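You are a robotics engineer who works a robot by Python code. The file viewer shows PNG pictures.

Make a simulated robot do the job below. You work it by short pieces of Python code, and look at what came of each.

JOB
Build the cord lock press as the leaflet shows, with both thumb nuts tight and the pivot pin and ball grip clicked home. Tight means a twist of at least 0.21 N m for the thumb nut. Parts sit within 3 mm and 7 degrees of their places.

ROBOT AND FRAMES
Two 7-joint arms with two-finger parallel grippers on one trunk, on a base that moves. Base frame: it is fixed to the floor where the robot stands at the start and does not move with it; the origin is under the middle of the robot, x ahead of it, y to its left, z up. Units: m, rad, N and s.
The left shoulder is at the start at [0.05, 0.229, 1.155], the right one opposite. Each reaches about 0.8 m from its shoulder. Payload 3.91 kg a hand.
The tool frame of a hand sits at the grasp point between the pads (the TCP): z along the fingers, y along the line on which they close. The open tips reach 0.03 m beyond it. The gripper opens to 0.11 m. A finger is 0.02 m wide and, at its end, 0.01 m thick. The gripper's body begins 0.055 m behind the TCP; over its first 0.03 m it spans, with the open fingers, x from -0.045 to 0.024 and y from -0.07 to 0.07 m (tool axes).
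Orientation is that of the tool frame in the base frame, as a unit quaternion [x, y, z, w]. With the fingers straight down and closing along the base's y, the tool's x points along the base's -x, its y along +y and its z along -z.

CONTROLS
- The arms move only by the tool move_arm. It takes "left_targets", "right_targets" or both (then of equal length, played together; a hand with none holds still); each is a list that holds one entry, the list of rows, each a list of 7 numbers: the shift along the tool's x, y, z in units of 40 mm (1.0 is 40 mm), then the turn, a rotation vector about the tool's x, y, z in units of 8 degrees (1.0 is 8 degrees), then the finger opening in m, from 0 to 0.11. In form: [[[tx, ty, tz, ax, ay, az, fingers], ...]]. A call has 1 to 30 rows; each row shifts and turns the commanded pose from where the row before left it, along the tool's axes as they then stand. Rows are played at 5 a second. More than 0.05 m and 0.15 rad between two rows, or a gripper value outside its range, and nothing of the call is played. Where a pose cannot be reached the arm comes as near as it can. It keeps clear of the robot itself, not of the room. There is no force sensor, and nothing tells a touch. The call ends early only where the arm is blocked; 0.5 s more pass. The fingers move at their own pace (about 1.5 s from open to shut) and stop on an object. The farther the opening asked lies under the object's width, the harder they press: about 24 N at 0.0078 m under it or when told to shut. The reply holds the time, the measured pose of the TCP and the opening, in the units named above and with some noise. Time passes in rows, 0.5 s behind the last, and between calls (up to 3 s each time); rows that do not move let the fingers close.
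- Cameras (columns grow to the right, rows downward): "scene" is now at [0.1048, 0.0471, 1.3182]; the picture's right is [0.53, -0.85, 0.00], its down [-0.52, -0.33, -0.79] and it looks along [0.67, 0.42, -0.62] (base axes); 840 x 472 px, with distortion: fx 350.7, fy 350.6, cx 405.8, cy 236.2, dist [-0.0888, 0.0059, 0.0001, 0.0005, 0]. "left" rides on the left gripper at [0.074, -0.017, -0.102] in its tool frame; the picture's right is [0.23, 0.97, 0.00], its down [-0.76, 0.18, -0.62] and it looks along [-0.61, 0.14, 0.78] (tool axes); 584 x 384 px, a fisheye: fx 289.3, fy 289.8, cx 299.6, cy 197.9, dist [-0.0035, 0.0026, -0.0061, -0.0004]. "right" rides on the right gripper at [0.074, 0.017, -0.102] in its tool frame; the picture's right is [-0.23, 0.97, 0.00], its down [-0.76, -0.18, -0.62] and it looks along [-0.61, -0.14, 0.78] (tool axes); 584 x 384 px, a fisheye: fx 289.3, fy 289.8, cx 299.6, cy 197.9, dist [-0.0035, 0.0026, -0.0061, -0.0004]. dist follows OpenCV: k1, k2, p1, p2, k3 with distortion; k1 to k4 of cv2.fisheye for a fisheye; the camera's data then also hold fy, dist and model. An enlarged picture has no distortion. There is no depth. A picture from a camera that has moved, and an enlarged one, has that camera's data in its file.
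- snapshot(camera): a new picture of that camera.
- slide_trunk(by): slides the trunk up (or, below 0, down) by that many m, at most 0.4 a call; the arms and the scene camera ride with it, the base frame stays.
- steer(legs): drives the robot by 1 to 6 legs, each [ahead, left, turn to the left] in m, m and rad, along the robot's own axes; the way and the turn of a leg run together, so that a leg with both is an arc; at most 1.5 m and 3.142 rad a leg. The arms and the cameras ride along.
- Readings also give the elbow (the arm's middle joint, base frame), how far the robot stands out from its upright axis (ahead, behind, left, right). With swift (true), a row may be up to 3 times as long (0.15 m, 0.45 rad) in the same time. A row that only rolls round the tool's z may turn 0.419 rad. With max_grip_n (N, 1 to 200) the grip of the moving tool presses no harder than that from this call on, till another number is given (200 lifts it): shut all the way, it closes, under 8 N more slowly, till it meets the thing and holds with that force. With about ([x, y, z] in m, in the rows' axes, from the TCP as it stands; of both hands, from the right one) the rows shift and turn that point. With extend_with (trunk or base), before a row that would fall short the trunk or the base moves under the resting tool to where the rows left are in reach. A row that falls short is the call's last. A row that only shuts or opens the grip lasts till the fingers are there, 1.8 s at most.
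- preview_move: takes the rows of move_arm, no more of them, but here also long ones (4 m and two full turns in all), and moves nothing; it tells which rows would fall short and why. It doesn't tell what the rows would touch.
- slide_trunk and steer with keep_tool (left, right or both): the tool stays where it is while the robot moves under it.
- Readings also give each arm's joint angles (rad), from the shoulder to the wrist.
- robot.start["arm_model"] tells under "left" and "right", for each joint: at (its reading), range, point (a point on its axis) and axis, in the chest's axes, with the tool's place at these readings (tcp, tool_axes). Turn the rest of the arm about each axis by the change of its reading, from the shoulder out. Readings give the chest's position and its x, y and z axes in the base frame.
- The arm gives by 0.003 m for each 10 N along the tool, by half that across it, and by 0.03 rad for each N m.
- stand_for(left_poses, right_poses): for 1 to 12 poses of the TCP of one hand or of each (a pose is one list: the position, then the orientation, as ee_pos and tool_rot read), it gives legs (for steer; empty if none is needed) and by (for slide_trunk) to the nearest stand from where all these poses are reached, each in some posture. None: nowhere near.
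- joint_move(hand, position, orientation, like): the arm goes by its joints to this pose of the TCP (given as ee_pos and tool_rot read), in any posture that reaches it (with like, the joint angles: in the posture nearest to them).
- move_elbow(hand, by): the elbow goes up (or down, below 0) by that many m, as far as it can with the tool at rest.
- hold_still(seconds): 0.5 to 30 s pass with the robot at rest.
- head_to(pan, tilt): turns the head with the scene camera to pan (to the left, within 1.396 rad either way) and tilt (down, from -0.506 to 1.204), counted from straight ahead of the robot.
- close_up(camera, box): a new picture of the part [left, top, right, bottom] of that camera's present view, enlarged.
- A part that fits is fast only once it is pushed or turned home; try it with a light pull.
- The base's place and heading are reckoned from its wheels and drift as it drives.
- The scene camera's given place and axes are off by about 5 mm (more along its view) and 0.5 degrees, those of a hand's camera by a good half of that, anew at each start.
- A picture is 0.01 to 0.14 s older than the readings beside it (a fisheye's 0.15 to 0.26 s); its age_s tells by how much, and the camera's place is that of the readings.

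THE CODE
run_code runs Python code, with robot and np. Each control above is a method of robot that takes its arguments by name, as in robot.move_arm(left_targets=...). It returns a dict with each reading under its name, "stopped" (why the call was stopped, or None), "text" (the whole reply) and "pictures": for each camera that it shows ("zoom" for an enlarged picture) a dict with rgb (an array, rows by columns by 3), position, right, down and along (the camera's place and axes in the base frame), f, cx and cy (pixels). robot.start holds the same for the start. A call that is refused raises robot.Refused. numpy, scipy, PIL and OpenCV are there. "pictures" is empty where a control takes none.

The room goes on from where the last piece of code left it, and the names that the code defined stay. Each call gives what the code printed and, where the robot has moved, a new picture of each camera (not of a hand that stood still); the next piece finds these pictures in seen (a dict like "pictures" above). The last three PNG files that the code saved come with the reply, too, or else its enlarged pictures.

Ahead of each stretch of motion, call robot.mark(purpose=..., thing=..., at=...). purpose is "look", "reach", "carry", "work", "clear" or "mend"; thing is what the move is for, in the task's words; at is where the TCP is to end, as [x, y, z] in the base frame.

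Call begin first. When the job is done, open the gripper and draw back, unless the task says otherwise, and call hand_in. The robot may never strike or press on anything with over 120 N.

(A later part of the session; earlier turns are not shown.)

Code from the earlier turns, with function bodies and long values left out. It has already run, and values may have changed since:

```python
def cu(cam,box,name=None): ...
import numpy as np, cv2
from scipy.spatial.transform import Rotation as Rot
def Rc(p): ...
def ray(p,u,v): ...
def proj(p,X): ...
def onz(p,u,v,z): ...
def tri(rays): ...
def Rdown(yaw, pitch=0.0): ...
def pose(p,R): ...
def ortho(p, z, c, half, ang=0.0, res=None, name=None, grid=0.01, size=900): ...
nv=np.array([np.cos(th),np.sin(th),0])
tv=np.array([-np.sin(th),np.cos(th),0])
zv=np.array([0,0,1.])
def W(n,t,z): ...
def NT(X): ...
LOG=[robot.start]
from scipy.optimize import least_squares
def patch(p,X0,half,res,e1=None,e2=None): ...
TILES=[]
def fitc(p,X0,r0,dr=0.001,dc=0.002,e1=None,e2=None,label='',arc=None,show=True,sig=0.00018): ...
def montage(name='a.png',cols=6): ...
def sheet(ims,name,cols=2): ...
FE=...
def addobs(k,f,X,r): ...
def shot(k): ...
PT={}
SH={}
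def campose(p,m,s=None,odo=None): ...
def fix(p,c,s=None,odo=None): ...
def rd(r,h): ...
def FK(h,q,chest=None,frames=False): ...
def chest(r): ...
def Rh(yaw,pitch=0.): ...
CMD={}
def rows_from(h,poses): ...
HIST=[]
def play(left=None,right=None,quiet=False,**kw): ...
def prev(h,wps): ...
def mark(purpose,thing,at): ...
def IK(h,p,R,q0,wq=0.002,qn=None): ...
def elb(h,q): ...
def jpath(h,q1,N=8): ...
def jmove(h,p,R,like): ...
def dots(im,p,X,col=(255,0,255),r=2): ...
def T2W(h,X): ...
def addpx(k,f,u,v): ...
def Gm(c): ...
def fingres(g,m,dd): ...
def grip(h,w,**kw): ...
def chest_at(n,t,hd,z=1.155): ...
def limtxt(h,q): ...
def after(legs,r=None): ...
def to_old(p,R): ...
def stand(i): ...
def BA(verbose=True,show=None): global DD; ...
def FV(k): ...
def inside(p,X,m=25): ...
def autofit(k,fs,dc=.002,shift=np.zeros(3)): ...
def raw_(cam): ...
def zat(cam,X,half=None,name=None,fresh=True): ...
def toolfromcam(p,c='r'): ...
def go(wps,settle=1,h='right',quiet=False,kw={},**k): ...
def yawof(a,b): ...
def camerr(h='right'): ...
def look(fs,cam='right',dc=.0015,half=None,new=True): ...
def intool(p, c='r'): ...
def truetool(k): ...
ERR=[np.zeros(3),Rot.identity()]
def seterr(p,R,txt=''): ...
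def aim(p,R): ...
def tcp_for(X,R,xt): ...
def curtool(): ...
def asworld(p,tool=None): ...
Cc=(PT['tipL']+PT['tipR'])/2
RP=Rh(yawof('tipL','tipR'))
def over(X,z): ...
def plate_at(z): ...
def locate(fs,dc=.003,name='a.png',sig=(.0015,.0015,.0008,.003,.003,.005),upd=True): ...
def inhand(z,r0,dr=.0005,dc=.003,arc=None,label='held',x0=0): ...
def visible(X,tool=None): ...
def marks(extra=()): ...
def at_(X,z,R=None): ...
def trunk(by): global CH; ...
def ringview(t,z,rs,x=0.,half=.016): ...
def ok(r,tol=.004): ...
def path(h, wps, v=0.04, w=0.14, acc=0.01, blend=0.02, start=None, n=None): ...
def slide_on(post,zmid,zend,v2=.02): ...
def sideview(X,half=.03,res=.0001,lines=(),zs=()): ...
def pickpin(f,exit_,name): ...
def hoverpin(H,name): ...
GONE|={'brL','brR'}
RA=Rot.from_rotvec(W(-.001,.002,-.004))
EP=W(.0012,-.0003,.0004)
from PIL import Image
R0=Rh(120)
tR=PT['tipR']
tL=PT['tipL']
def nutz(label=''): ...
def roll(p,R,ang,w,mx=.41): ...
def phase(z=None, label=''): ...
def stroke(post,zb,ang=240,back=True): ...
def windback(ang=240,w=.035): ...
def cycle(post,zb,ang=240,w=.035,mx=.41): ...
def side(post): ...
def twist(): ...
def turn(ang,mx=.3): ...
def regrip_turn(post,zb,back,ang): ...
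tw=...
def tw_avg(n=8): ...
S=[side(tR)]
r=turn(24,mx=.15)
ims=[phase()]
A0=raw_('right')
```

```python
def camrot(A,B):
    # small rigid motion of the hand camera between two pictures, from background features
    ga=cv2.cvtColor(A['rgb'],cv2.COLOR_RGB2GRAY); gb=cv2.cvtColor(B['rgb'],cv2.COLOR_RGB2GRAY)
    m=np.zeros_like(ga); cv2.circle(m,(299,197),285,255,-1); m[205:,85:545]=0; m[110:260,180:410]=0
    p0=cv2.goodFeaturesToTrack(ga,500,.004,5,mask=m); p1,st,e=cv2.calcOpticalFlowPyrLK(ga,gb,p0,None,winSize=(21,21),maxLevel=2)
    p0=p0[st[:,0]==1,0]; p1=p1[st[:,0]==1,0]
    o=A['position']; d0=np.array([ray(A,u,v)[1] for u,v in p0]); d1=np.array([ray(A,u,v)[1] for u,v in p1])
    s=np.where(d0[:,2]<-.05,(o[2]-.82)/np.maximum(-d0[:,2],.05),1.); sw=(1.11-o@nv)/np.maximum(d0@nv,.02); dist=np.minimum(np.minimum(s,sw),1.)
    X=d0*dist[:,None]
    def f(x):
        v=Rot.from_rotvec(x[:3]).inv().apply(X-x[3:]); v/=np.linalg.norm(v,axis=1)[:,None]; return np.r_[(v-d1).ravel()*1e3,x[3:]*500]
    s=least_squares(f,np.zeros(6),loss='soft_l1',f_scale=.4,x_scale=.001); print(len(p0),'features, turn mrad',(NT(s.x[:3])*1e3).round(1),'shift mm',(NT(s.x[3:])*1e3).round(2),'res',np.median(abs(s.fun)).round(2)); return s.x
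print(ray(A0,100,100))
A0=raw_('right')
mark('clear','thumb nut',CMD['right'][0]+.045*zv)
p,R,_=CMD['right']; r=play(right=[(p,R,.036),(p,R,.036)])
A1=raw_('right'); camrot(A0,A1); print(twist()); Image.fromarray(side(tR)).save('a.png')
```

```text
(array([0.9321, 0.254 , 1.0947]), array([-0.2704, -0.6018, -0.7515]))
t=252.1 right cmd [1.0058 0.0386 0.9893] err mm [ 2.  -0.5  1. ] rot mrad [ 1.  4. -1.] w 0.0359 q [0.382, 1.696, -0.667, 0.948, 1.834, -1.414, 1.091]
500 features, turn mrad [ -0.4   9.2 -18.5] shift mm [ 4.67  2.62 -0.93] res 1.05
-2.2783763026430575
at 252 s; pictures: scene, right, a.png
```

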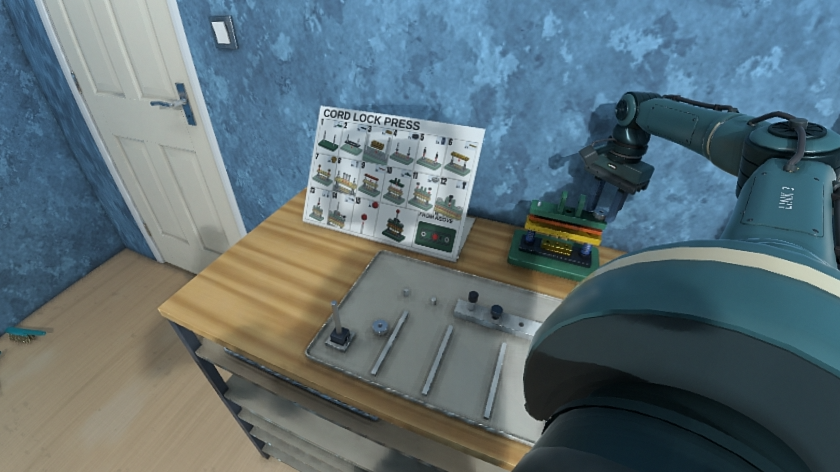

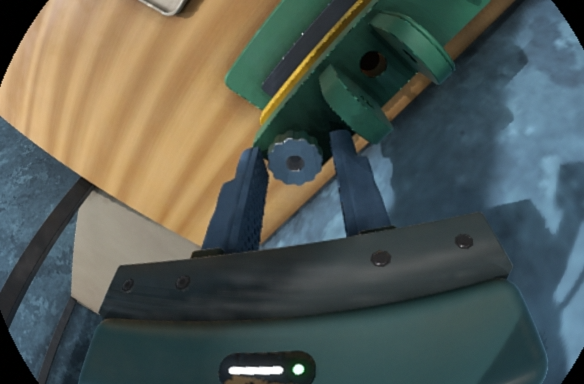

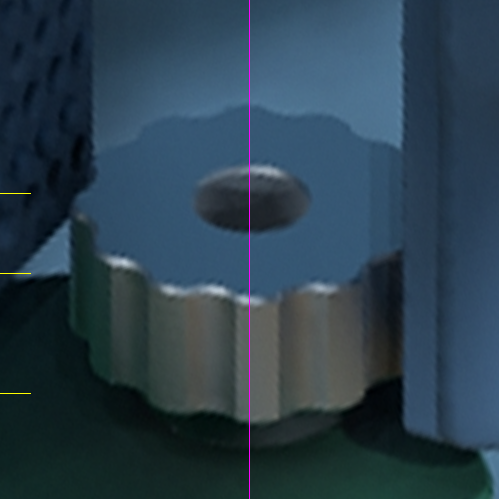

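```python
for i,(h,pc,Rc_,pm,Rm) in enumerate(HIST):
    e=NT(pm-pc)*1e3
    if abs(e[2])>4: print(i,h,NT(pc).round(4),e.round(1))
for r in LOG[-16:]:
    print(r['clock'],r['right_width'],r['right_joint angles'])
print(LOG[-1]['text'])
```

```text
4 left [1.009  0.1659 0.924 ] [ -0.    1.  -12.6]
43 right [1.0063 0.1615 0.9859] [0.8 0.  8.3]
55 right [0.7332 0.2663 0.8628] [-0.4 -0.5  9.8]
56 right [0.7332 0.2663 0.8628] [-1.6  4.   9.1]
200.3 0.0272 [0.417, 1.829, -1.15, 1.81, 1.669, -0.826, -0.443]
203.1 0.0272 [0.496, 1.721, -0.614, 0.958, 1.745, -1.552, -1.67]
204.8 0.0272 [0.485, 1.7, -0.73, 0.962, 1.806, -1.438, -1.676]
207.8 0.0272 [0.351, 1.719, -0.665, 0.962, 1.869, -1.4, 2.505]
211.0 0.0348 [0.52, 1.688, -0.756, 0.956, 1.789, -1.442, -1.677]
214.6 0.0276 [0.312, 1.717, -0.625, 0.953, 1.866, -1.407, 2.508]
222.0 0.0276 [0.37, 1.712, -0.682, 0.963, 1.862, -1.395, 2.508]
228.7 0.0276 [0.319, 1.719, -0.644, 0.955, 1.88, -1.395, 2.503]
235.3 0.0274 [0.297, 1.723, -0.632, 0.956, 1.887, -1.391, 2.501]
240.5 0.0274 [0.459, 1.698, -0.726, 0.962, 1.819, -1.424, 0.159]
241.7 0.0274 [0.44, 1.703, -0.717, 0.963, 1.829, -1.417, 0.944]
242.8 0.0274 [0.328, 1.716, -0.646, 0.956, 1.869, -1.4, 1.719]
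243.9 0.0272 [0.305, 1.726, -0.642, 0.96, 1.89, -1.388, 2.506]
250.1 0.0277 [0.461, 1.695, -0.724, 0.96, 1.812, -1.424, 0.675]
251.4 0.0283 [0.382, 1.698, -0.668, 0.948, 1.836, -1.414, 1.089]
252.1 0.0359 [0.382, 1.696, -0.667, 0.948, 1.834, -1.414, 1.091]
clock: 252.1
left_ee_pos: [0.0109, 0.5884, 1.094]
left_tool_rot: [-0.663, 0.744, 0.057, 0.064]
left_width: 0.1095
left_joint angles: [1.7, 1.307, -1.374, 2.244, 1.642, -1.724, 1.108]
left_elbow: [-0.262, 0.4452, 1.2102]
right_ee_pos: [0.9877, 0.2039, 0.9903]
right_tool_rot: [0.254, 0.967, 0.0, -0.001]
right_width: 0.0359
right_joint angles: [0.382, 1.696, -0.667, 0.948, 1.834, -1.414, 1.091]
right_elbow: [0.7285, 0.0607, 1.2206]
right joints allow a turn about the tool's z of: [1.92, -4.014]
trunk travel left (down, up): [-0.412, 0.091]
robot x, y, heading: [0.1973, 0.1602, 1.28]
stands out: [0.398, 0.295, 0.587, 0.794]
chest position: [0.1963, 0.1573, 1.1921]
chest axes: [[0.282, 0.9594, -0.0001], [-0.9594, 0.282, 0.0], [0.0, 0.0, 1.0]]
head pan, tilt: [-0.733, 0.665]
at 252 s; pictures: none, as the robot has not moved
```

```python
def topview(X,half,res,step=.01,pic=None,hp=40):
    s_=pic or fix(zat('scene',X,hp),'s',SH[('s',9)]); im,N,e1,e2=patch(s_,X,half,res); im=im.copy(); n0,t0,_=NT(X)
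    for n in np.arange(np.ceil((n0-half)/step)*step,n0+half,step):
        v=int(round(N-(n-n0)/res)); cv2.line(im,(0,v),(12,v),(255,255,0),1); cv2.putText(im,'%.2f'%n,(14,v+4),0,.4,(255,255,0),1)
    for t in np.arange(np.ceil((t0-half)/step)*step,t0+half,step):
        u=int(round(N-(t-t0)/res)); cv2.line(im,(u,0),(u,12),(255,0,255),1); cv2.putText(im,'%.2f'%t,(u-14,24),0,.4,(255,0,255),1)
    return im
Image.fromarray(topview(W(.65,.40,.829),.07,.00018,hp=70)).save('a.png')
zat('scene',W(.61,.445,.87),45,'b.png'); zat('scene',W(.768,.22,.86),40,'c.png')
print(FE.get('nut1'),FE.get('plg'),FE.get('tipL'))
```

```text
(0.0044, np.float64(0.8355800976175624)) (0.0105, 0.86) (0.003, 0.963)
at 252 s; pictures: a.png, b.png, c.png
```

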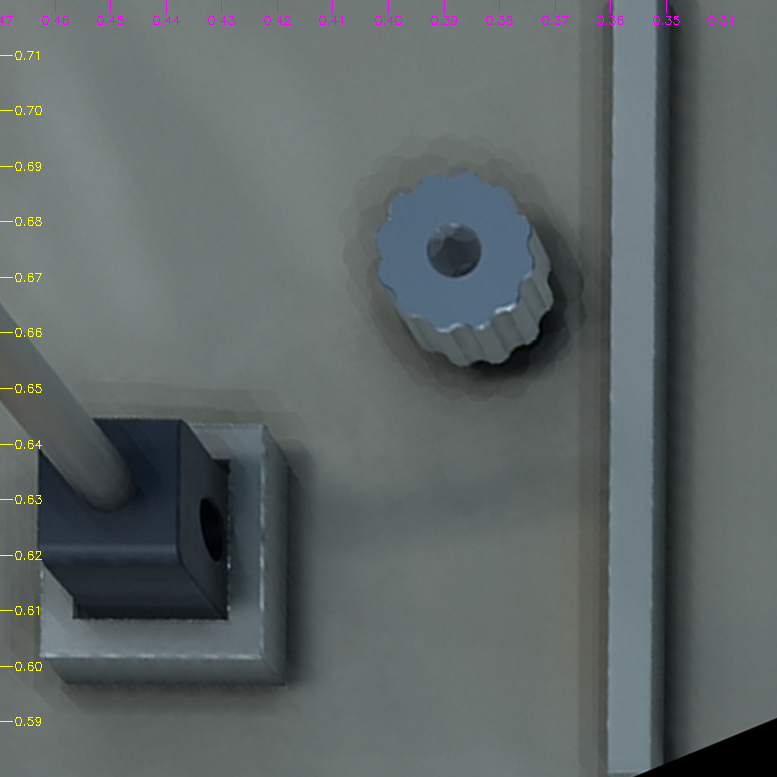

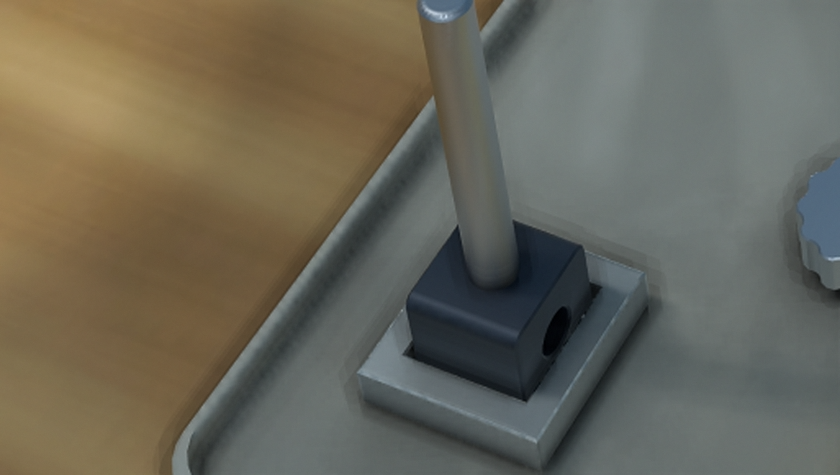

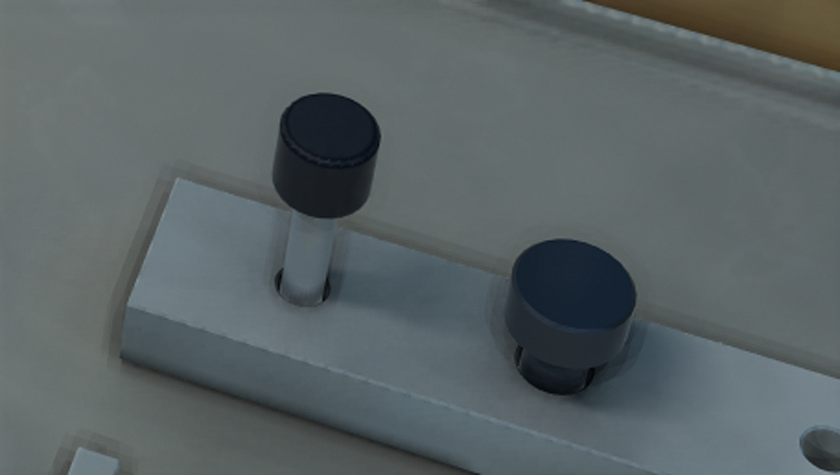

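```python
p,R,_=CMD['right']; ERR[0]=EP.copy(); ERR[1]=RA
Rg=Rh(105); N1=PT['nut1']; G=aim(over(N1,.8572),Rg)
mark('reach','thumb nut',G[0])
wp=[(p+.03*zv,R,.036),(W(.92,.10,1.035),Rh(5),.04),aim(over(N1,.96)+W(.03,-.04,0),Rg),aim(over(N1,.91),Rg),aim(over(N1,.88),Rg)+(None,.02),G+(None,.011)]
q=path('right',wp,blend=.03); print(len(q))
r=go(wp,blend=.03,settle=2); ok(r)
Image.fromarray(phase()).save('a.png')
```

```text
27
t=258.0 right cmd [0.6678 0.3853 0.8568] err mm [ 2.3 -1.3  1. ] rot mrad [-2. -2. -6.] w 0.0401 q [0.641, 0.885, -0.799, 1.787, 1.04, -1.653, -0.054]
 hole at [ 0.05  2.82 20.2 ] d 9.70 phase -4.2
at 258 s; pictures: scene, right, a.png
```

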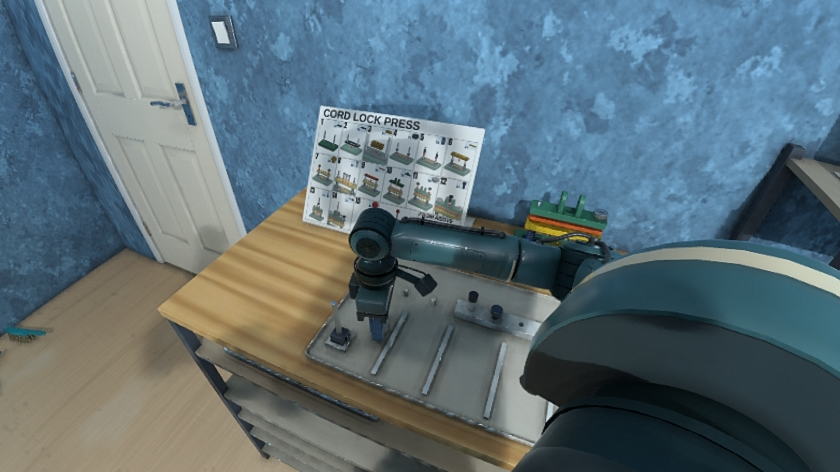

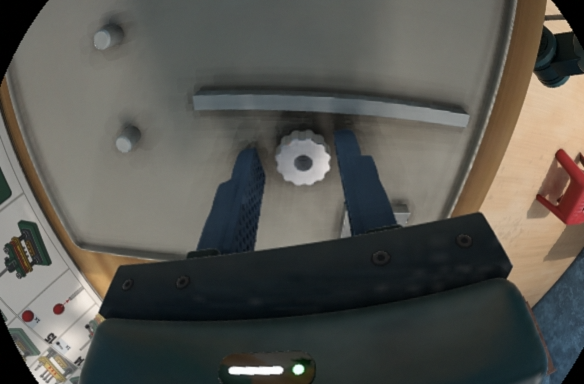

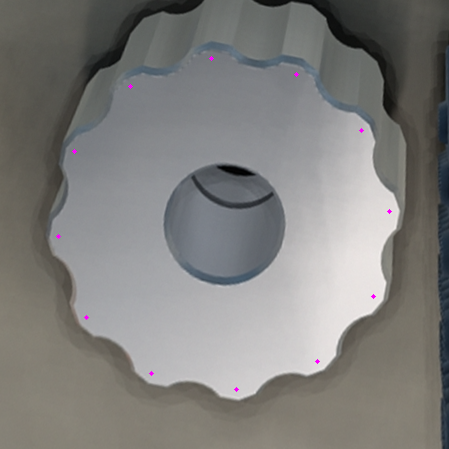

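```python
p,R,_=CMD['right']; p1=p+R.apply([0,.0026,0]); R1=R*Rot.from_rotvec([0,0,np.radians(8)])
r=play(right=[(p1,R1,.036),(p1,R1,0.),(p1,R1,0.)])
ims=[phase()]
assert .026<r['right_width']<.0285
GONE.add('nut1'); GONE.add('tipR')
ERR[0]=W(.0009,-.00125,-.0003); ERR[1]=Rot.from_rotvec(W(0,.0023,-.0025))
mark('carry','thumb nut',at_(tL,.9575,R0)[0])
wp=[(p1+W(.003,-.003,.05),R1),at_(W(.92,.20,0),1.0,Rh(115)),at_(tL,.999,R0)]
r=go(wp,settle=2,blend=.03); POST=tL
locate(['tipL'],name=None,upd=False); ims.append(phase()); sheet(ims,'a.png')
zat('scene',W(1.007,.1615,.975),40,'b.png')
```

```text
t=258.9 right cmd [0.6653 0.3846 0.8568] err mm [3.  0.9 2.6] rot mrad [-3. -2. -1.] w 0.0276 q [0.625, 0.878, -0.78, 1.796, 1.028, -1.665, 0.08]
 hole at [-0.54 -0.04 20.2 ] d 9.71 phase -11.5
t=262.7 right cmd [1.0062 0.1626 1.0355] err mm [ 2.3 -1.   2.8] rot mrad [ 3. -4. -4.] w 0.0276 q [0.983, 1.283, -0.487, 0.887, 1.107, -1.847, -1.527]
moved [1.21 0.74 0.94] [ 3.9 -4.8  0.5] res [0.04]
 hole at [-0.5  -0.02 20.2 ] d 9.71 phase -11.7
at 263 s; pictures: scene, right, a.png, b.png
```

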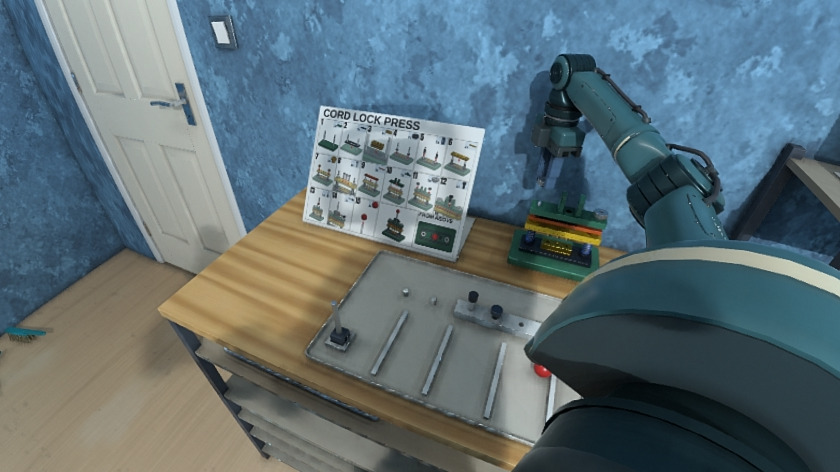

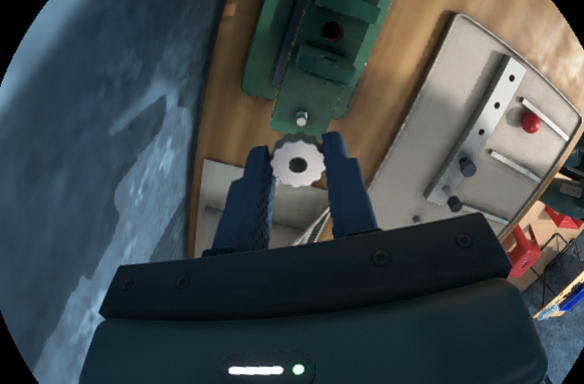

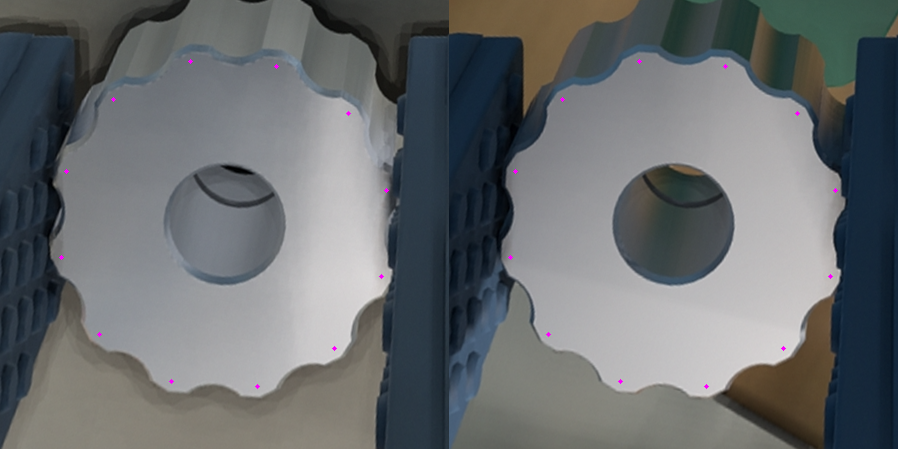

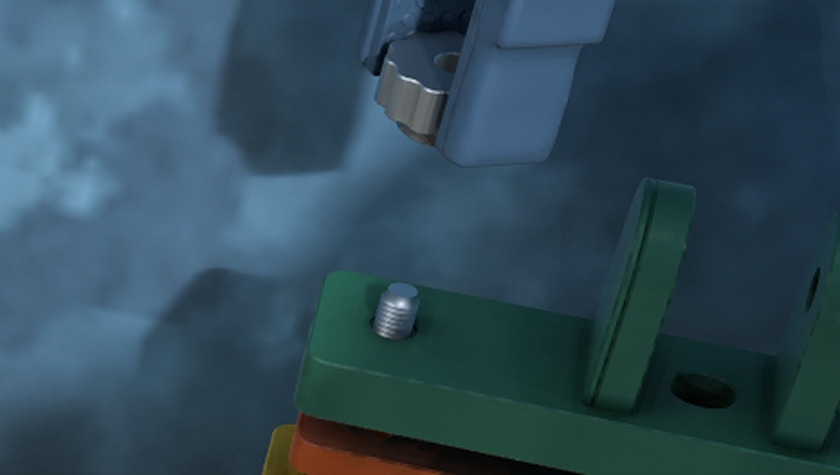

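```python
hold=np.array([-.0004,0,.0362])
ERR[0]=ERR[0]+.7*W(.00121,.00074,.00094); ERR[1]=Rot.from_rotvec(.6*W(.0039,-.0048,.0005))*ERR[1]
r=go([at_(tL,.969,R0)+(None,.02),at_(tL,.957,R0)+(None,.004)],acc=.008,blend=.002,settle=1); nutz()
sheet([side(tL),phase()],'a.png')
```

```text
t=264.5 right cmd [1.0055 0.1619 0.9928] err mm [ 1.7 -0.5  1.5] rot mrad [ 2.  2. -1.] w 0.0276 q [0.841, 1.285, -0.473, 0.888, 1.176, -1.747, -1.515]
cam z nut bottom 0.9580 xy [-0.4 -0.9]
 hole at [-0.5  -0.02 20.2 ] d 9.70 phase -11.7
at 264 s; pictures: scene, right, a.png
```

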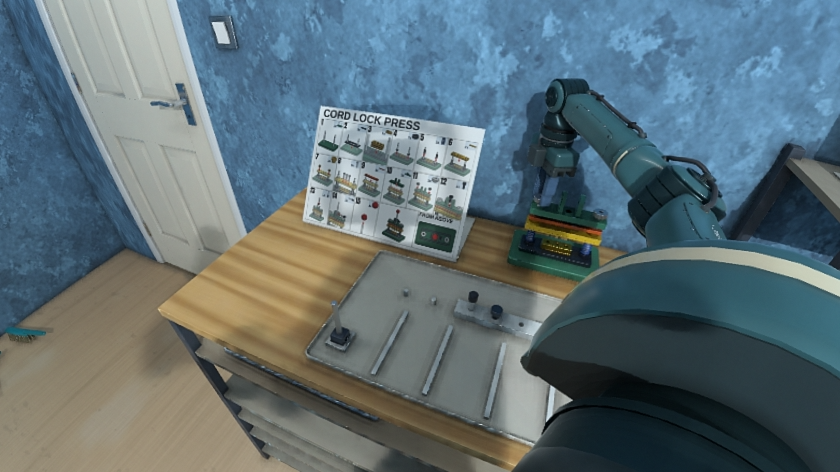

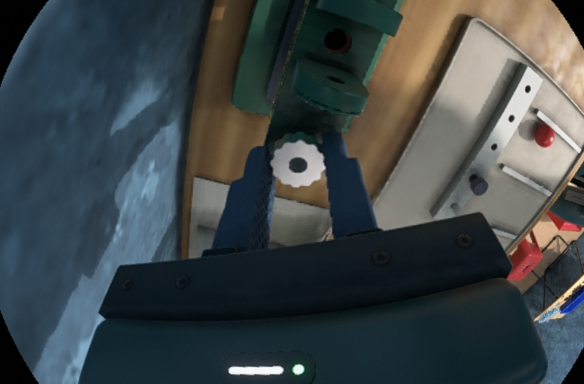

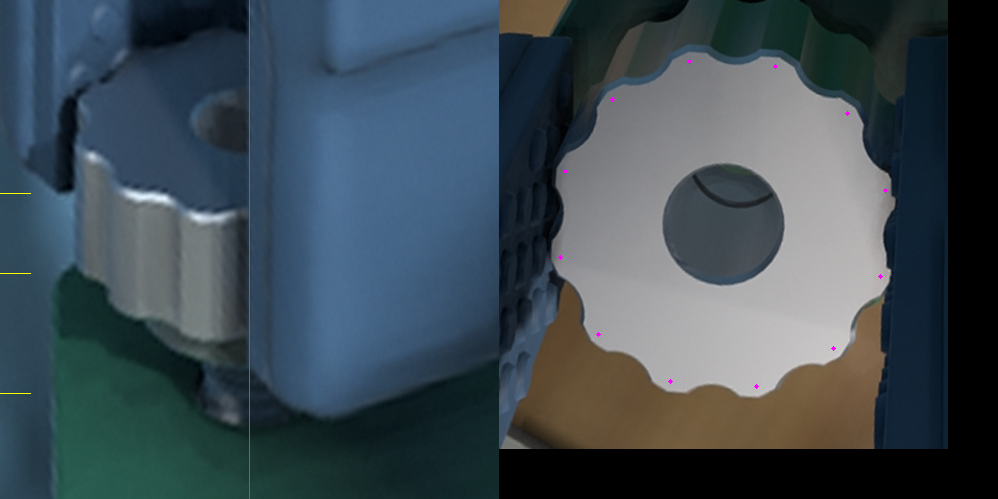

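```python
mark('work','thumb nut',at_(tL,.9555,R0)[0])
p,R=at_(tL,.9558,R0)
q=[(p,R,0.)]+roll(p,R,np.radians(240),0.)
r=play(right=q+[q[-1]]); nutz(); S=[side(tL)]; ims=[phase()]
sheet(S+ims,'a.png')
```

```text
t=267.4 right cmd [1.0055 0.1619 0.9916] err mm [ 1.2 -0.1  3.4] rot mrad [ 2.  6. -4.] w 0.0271 q [0.747, 1.175, -0.138, 0.883, 0.918, -1.848, 2.615]
cam z nut bottom 0.9581 xy [-1.7 -0.4]
 hole at [-0.68 -0.11 20.2 ] d 9.50 phase -12.8
at 267 s; pictures: scene, right, a.png
```

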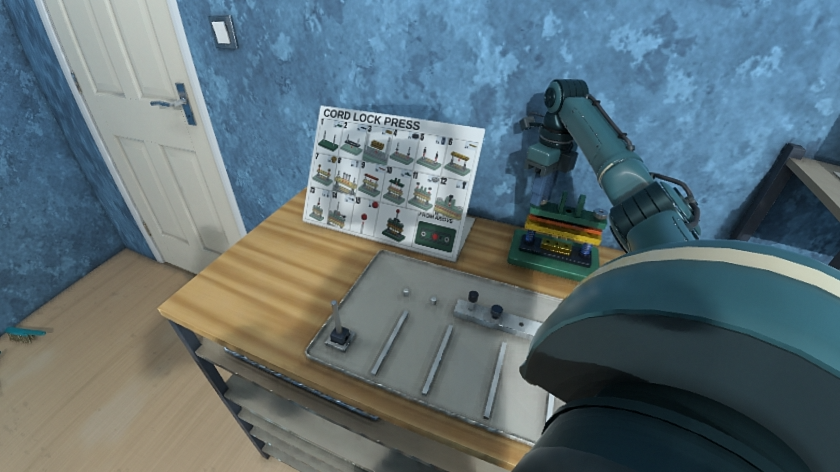

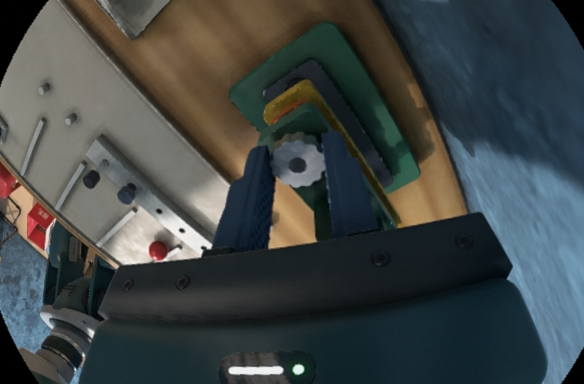

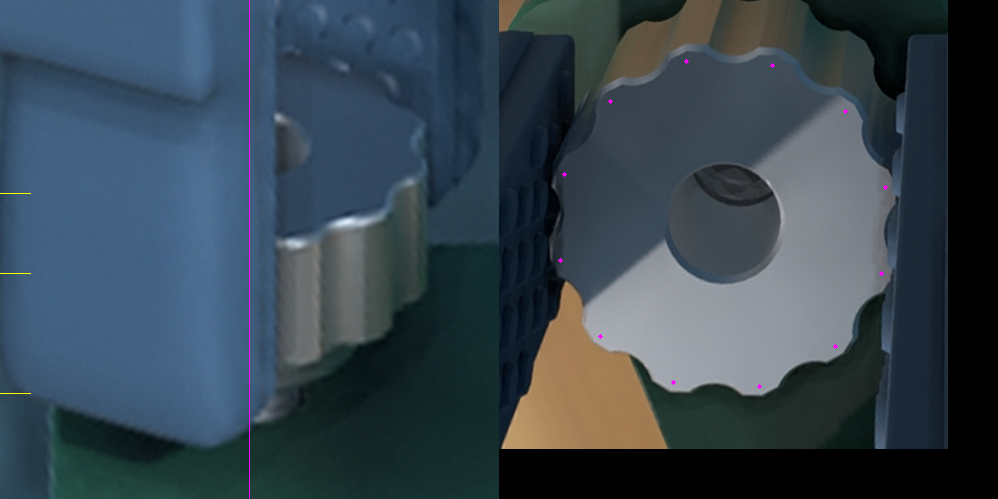

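```python
S=[side(tL)]; ims=[]
for zb in (.9558,.9551,.9544,.9537):
    r=cycle(tL,zb); ims.append(phase()); S.append(side(tL)); print('twist',twist())
    if r['right_width']>.028 or r['right_width']<.026: break
sheet([s[60:460,200:480] for s in S],'a.png',5); sheet([i[::2,::2] for i in ims],'b.png',4)
```

```text
t=274.0 right cmd [1.0055 0.1619 0.9916] err mm [1.2 1.2 1.6] rot mrad [ 2. -1.  5.] w 0.0274 q [0.738, 1.175, -0.134, 0.888, 0.922, -1.841, 2.611]
cam z nut bottom 0.9555 xy [-0.7  2.5]
 hole at [-1.9  -0.22 20.2 ] d 9.57 phase -13.1
twist 1.8100910937633519
t=280.8 right cmd [1.0055 0.1619 0.9909] err mm [1.  1.  1.8] rot mrad [-0.  0.  0.] w 0.0274 q [0.742, 1.187, -0.164, 0.892, 0.948, -1.834, 2.625]
cam z nut bottom 0.9555 xy [0.4 0.8]
 hole at [-1.35 -0.16 20.2 ] d 9.56 phase -14.2
twist -0.2630893951142888
t=287.4 right cmd [1.0055 0.1619 0.9902] err mm [2.7 1.  1.7] rot mrad [1. 8. 0.] w 0.0278 q [0.763, 1.197, -0.204, 0.88, 0.972, -1.827, 2.623]
cam z nut bottom 0.9541 xy [-0.1  0.3]
 hole at [-1.8  -0.25 20.2 ] d 9.57 phase -14.3
twist 1.316473383036951
t=294.0 right cmd [1.0055 0.1619 0.9895] err mm [ 1.9 -0.5  3.4] rot mrad [3. 2. 3.] w 0.0276 q [0.745, 1.194, -0.178, 0.888, 0.963, -1.829, 2.625]
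cam z nut bottom 0.9536 xy [-0.4  0.7]
 hole at [-0.54  0.04 20.2 ] d 9.41 phase -14.5
twist 0.0545844696218346
at 294 s; pictures: scene, a.png, b.png
```

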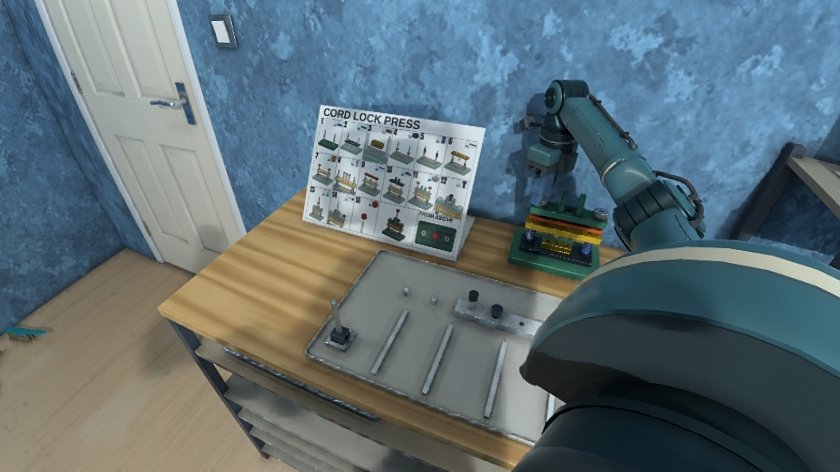

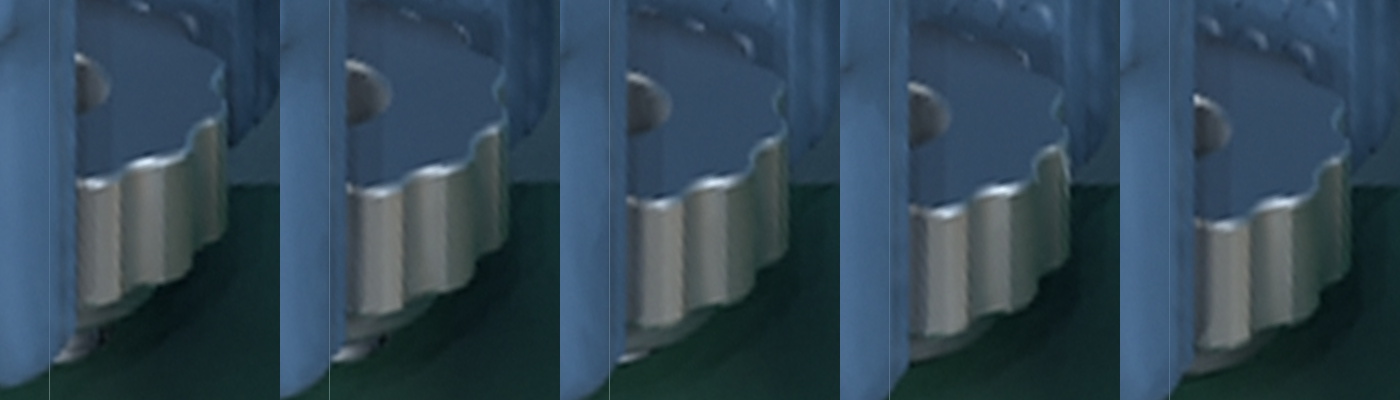

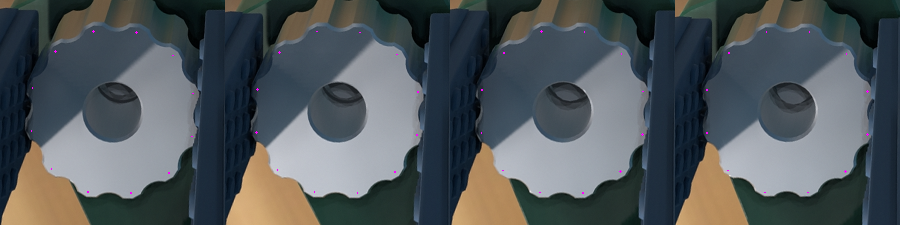

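```python
S=[side(tL)]
r=cycle(tL,.9532); ims=[phase()]; S.append(side(tL)); print('twist',twist())
sheet(S+ims,'a.png',3)
```

```text
t=300.6 right cmd [1.0055 0.1619 0.989 ] err mm [1.9 1.3 1.7] rot mrad [ 3.  2. -1.] w 0.0276 q [0.735, 1.189, -0.162, 0.894, 0.953, -1.829, 2.627]
cam z nut bottom 0.9522 xy [1.5 0.9]
 hole at [-1.66 -0.14 20.2 ] d 9.53 phase 14.8
twist -1.7688212799292549
at 301 s; pictures: scene, a.png
```

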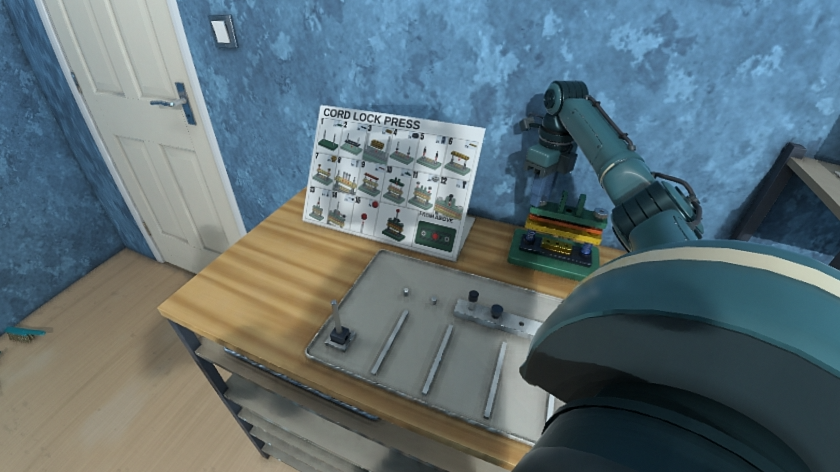

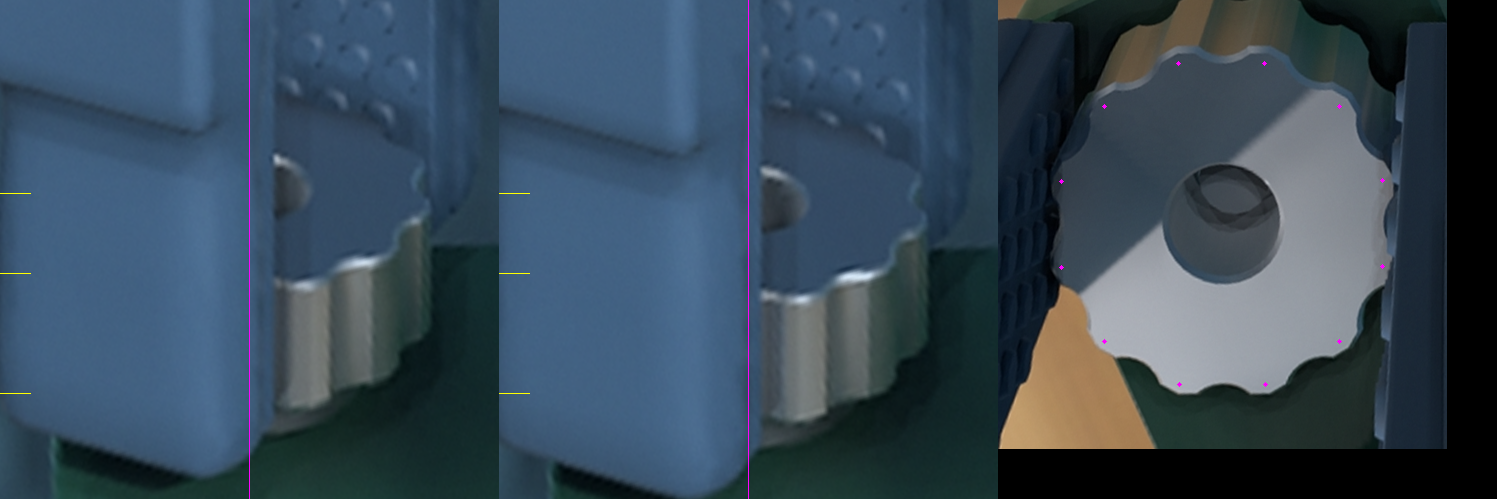

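```python
r=regrip_turn(tL,.9532,240,100); print('twist',twist()); ims=[phase()]; S=[side(tL)]
sheet(S+ims,'a.png',3)
```

```text
t=306.1 right cmd [1.0055 0.1619 0.989 ] err mm [1.6 1.  3.1] rot mrad [ 2. -1.  1.] w 0.0283 q [0.803, 1.262, -0.391, 0.888, 1.124, -1.759, 0.218]
twist 2.8892824816777565
 hole at [ 1.4   0.26 20.2 ] d 8.80 phase 2.4
at 306 s; pictures: scene, right, a.png
```

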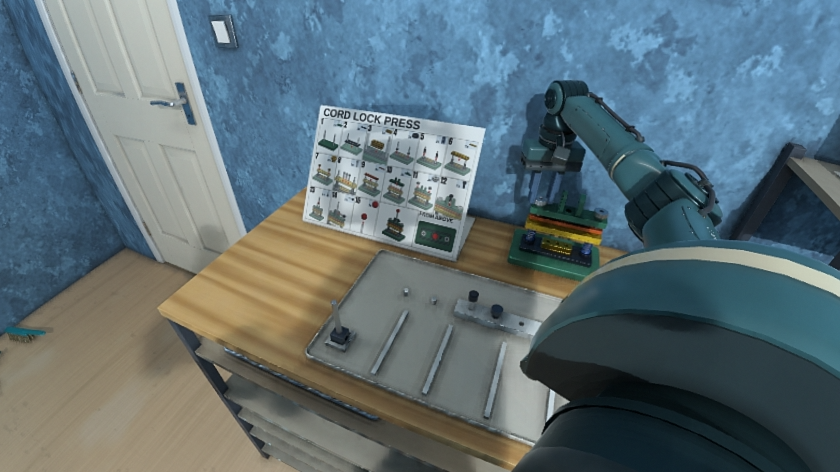

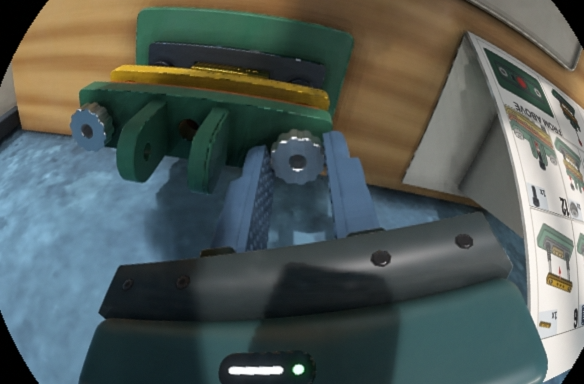

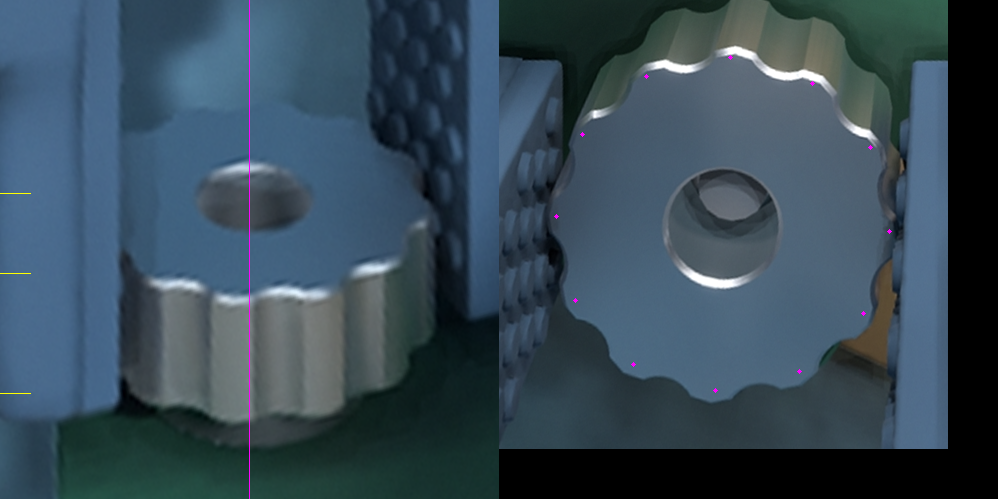

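```python
mark('clear','thumb nut',CMD['right'][0]+.03*zv)
p,R,_=CMD['right']; r=play(right=[(p,R,.036),(p,R,.036)])
ZN=.9691
PT['nL']=over(tL,ZN); PT['nR']=over(tR,ZN); FE['nL']=(.0047,ZN); FE['nR']=(.0047,ZN); GONE.add('tipL')
pp,RR=locate(['nL','nR'],name=None)
V20=asworld(cu('right',[100,70,250,220],'a.png'))
print(NT(Cc))
X,r_=fitc(V20,over(Cc,.9535),.0065,dr=.001,dc=.002,arc=(150,330),label='centre'); print(NT(X),r_)
X,r_=fitc(V20,over(Cc,.9807)-.0133*tv,.0047,dr=.0008,dc=.003,e1=nv,e2=-zv,label='piv R in'); print(NT(X),r_)
montage('b.png')
zat('scene',W(1.007,.1,.975),40,'c.png')
```

```text
t=306.8 right cmd [1.0055 0.1619 0.989 ] err mm [1.6 0.8 2.9] rot mrad [ 2. -1.  1.] w 0.036 q [0.801, 1.264, -0.389, 0.892, 1.126, -1.759, 0.223]
moved [0.88 0.19 1.32] [ 1.  -1.5 -1.2] res [0.07 0.15]
 true-cmd [ 2.63 -0.55  1.68] [ 3.4 -2.1 -3.4]
[1.0068 0.0995 0.9632]
[1.0047 0.0974 0.9535] 0.0055900506473970666
[1.0058 0.0862 0.9825] 0.004166115323115873
at 307 s; pictures: scene, right, a.png, b.png, c.png
```

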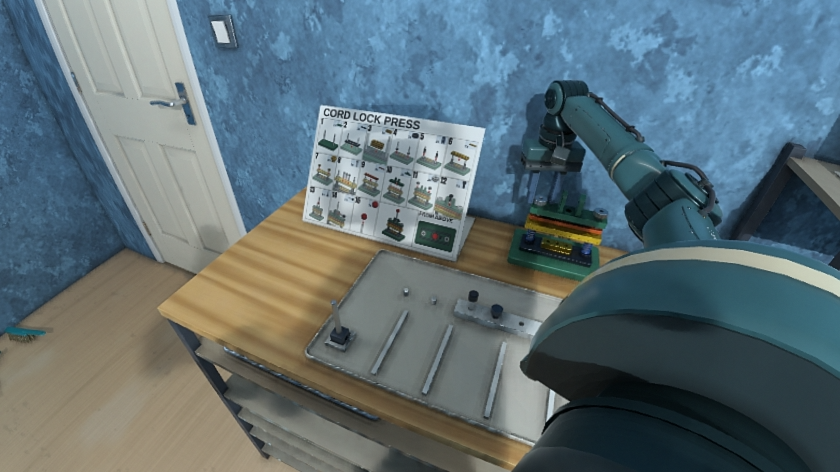

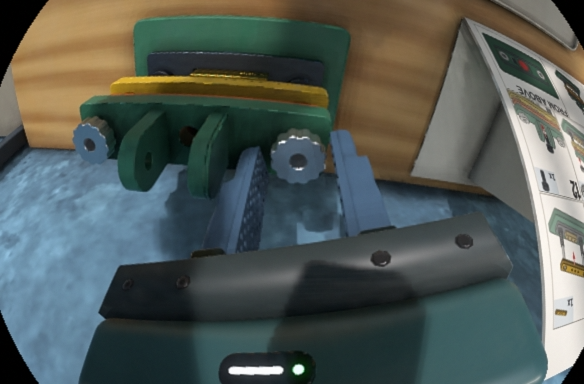

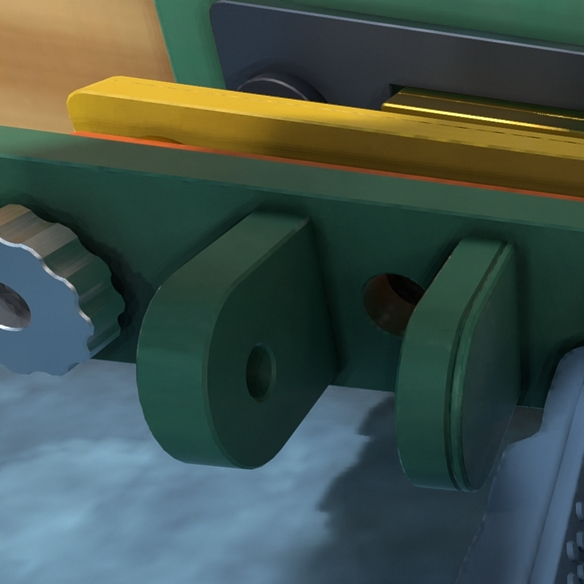

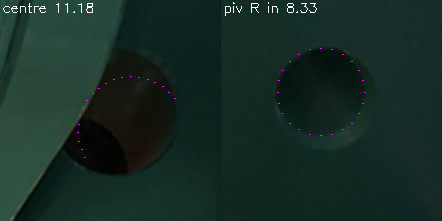

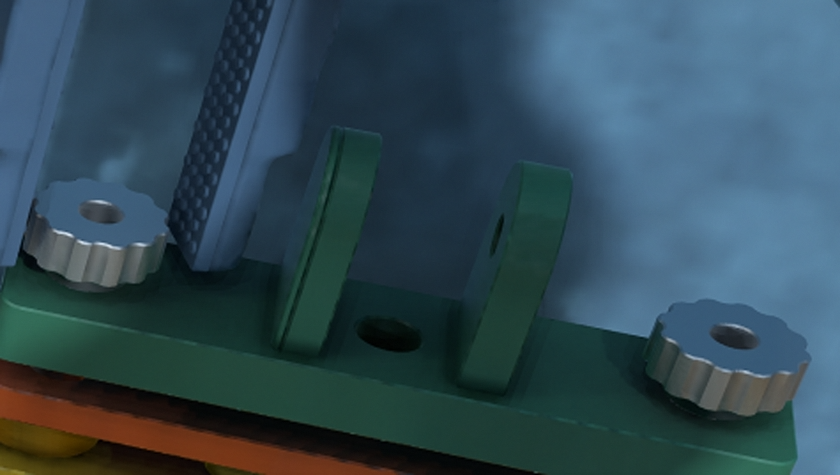

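```python
X,r_=fitc(V20,over(Cc,.9535),.0065,dr=.0007,dc=.002,arc=(-100,110),label='centre'); print(NT(X),r_); TILES.clear()
p,R,_=CMD['right']; ERR[0]=W(.0016,-.0003,.0006); ERR[1]=RA
PG=PT['plg']; G=aim(over(PG,.8816),RP)
mark('reach','plunger',G[0])
wp=[(p+.03*zv,R,.036),(W(.93,.175,1.02),Rh(45)),aim(over(PG,.935),RP),aim(over(PG,.905),RP)+(None,.02),G+(None,.011)]
r=go(wp,blend=.03,settle=2); ok(r)
X=inhand(.022,.011,dr=.0007); locate(marks(),name='a.png')
cu('right',[249,112,347,210],'b.png')
```

```text
[1.0067 0.0992 0.9535] 0.0065808914308882645
t=310.5 right cmd [0.7671 0.1934 0.881 ] err mm [2.  0.7 1.9] rot mrad [-3. -5. -6.] w 0.036 q [0.269, 1.714, -0.791, 1.993, 1.477, -1.044, -0.072]
held at [ 0.78  1.9  22.  ] d 21.66  if y=0: [-7.89  0.   36.59]
moved [ 2.66 -0.12 -0.12] [-1.3 -3.5 -3.5] res [0.06]
 true-cmd [ 4.26 -0.42  0.48] [-2.3 -1.5 -7.5]
at 311 s; pictures: scene, right, a.png, b.png
```

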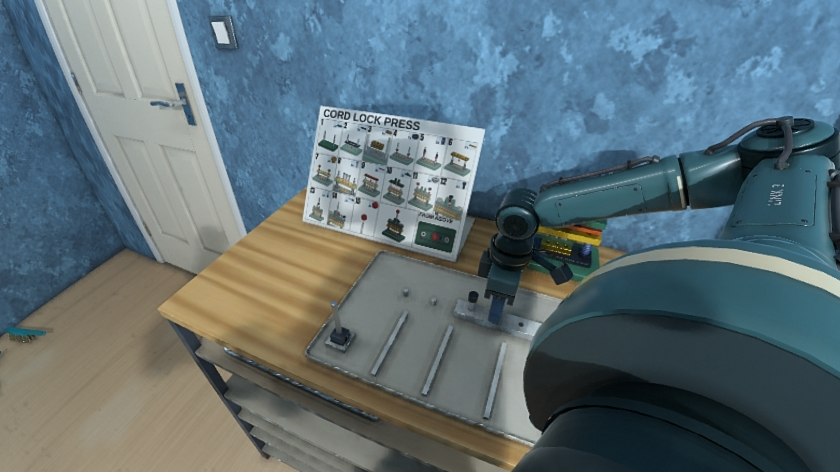

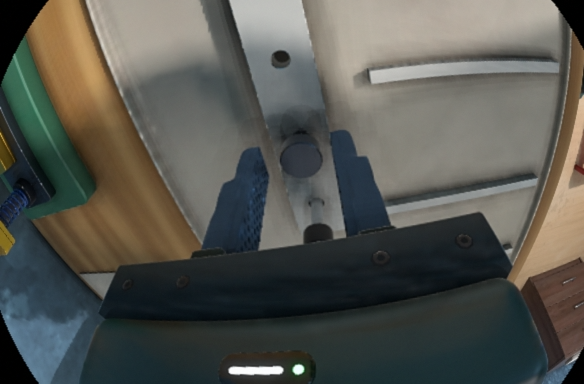

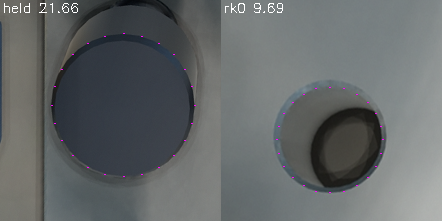

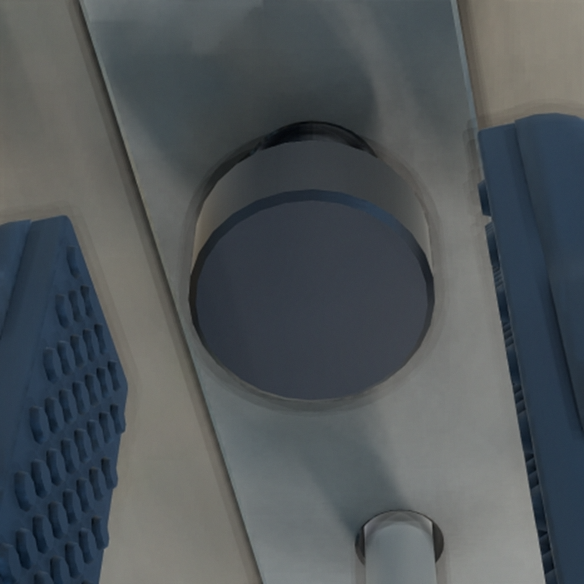

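```python
VP1=asworld(cu('right',[268,170,366,268]))
X,r_=fitc(VP1,W(.7688,.240,.838),.0048,dr=.0004,dc=.003,arc=(-180,0),label='pin hole'); print('pin hole',NT(X),r_); PINH=X
p,R,_=CMD['right']; p1=p+R.apply([.0005,.0019,0])
r=play(right=[(p1,R,.032),(p1,R,0.),(p1,R,0.)]); assert .020<r['right_width']<.023
X=inhand(.022,.011,dr=.0007); GONE.add('plg')
hold=np.array([X[0],0,.022+.0386]); ERR[0]=W(.0014,-.0009,0); ERR[1]=RA
mark('carry','plunger',at_(Cc,.931)[0])
wp=[(p1+.025*zv,R,None,.012),(p1+.06*zv,R),at_(W(.92,.115,0),1.008),at_(Cc,1.008)]
r=go(wp,settle=2,blend=.025)
print(marks()); X=inhand(.022,.011,dr=.0007); locate([m for m in marks() if m[0]=='n']+[(over(Cc,.9535),.0066)],name='a.png',upd=False)
Image.fromarray(sideview(over(Cc,1.005),.05,.00014,lines=(0,),zs=(.9535,.996,1.008,1.0466))).save('b.png')
```

```text
pin hole [0.7707 0.239  0.838 ] 0.00449649123766791
t=311.4 right cmd [0.7652 0.1929 0.881 ] err mm [ 1.9 -0.1  1.9] rot mrad [-3. -2.  2.] w 0.0208 q [0.269, 1.719, -0.794, 2.002, 1.475, -1.038, -0.073]
held at [-0.4  -0.09 22.  ] d 20.57  if y=0: [-0.05  0.   21.42]
t=314.8 right cmd [1.0054 0.1    1.0686] err mm [ 0.7 -0.3  2.6] rot mrad [-3. -2.  4.] w 0.0208 q [-0.244, 1.784, 0.101, 0.932, 1.82, -1.571, -1.054]
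['rk0', 'rk1', 'rk2', 'nR']
held at [-0.44 -0.19 22.  ] d 20.66  if y=0: [ 0.35  0.   20.68]
moved [-0.25 -0.48  0.04] [-0.4 -4.7  6. ] res [0.15 0.18]
at 315 s; pictures: scene, right, a.png, b.png
```

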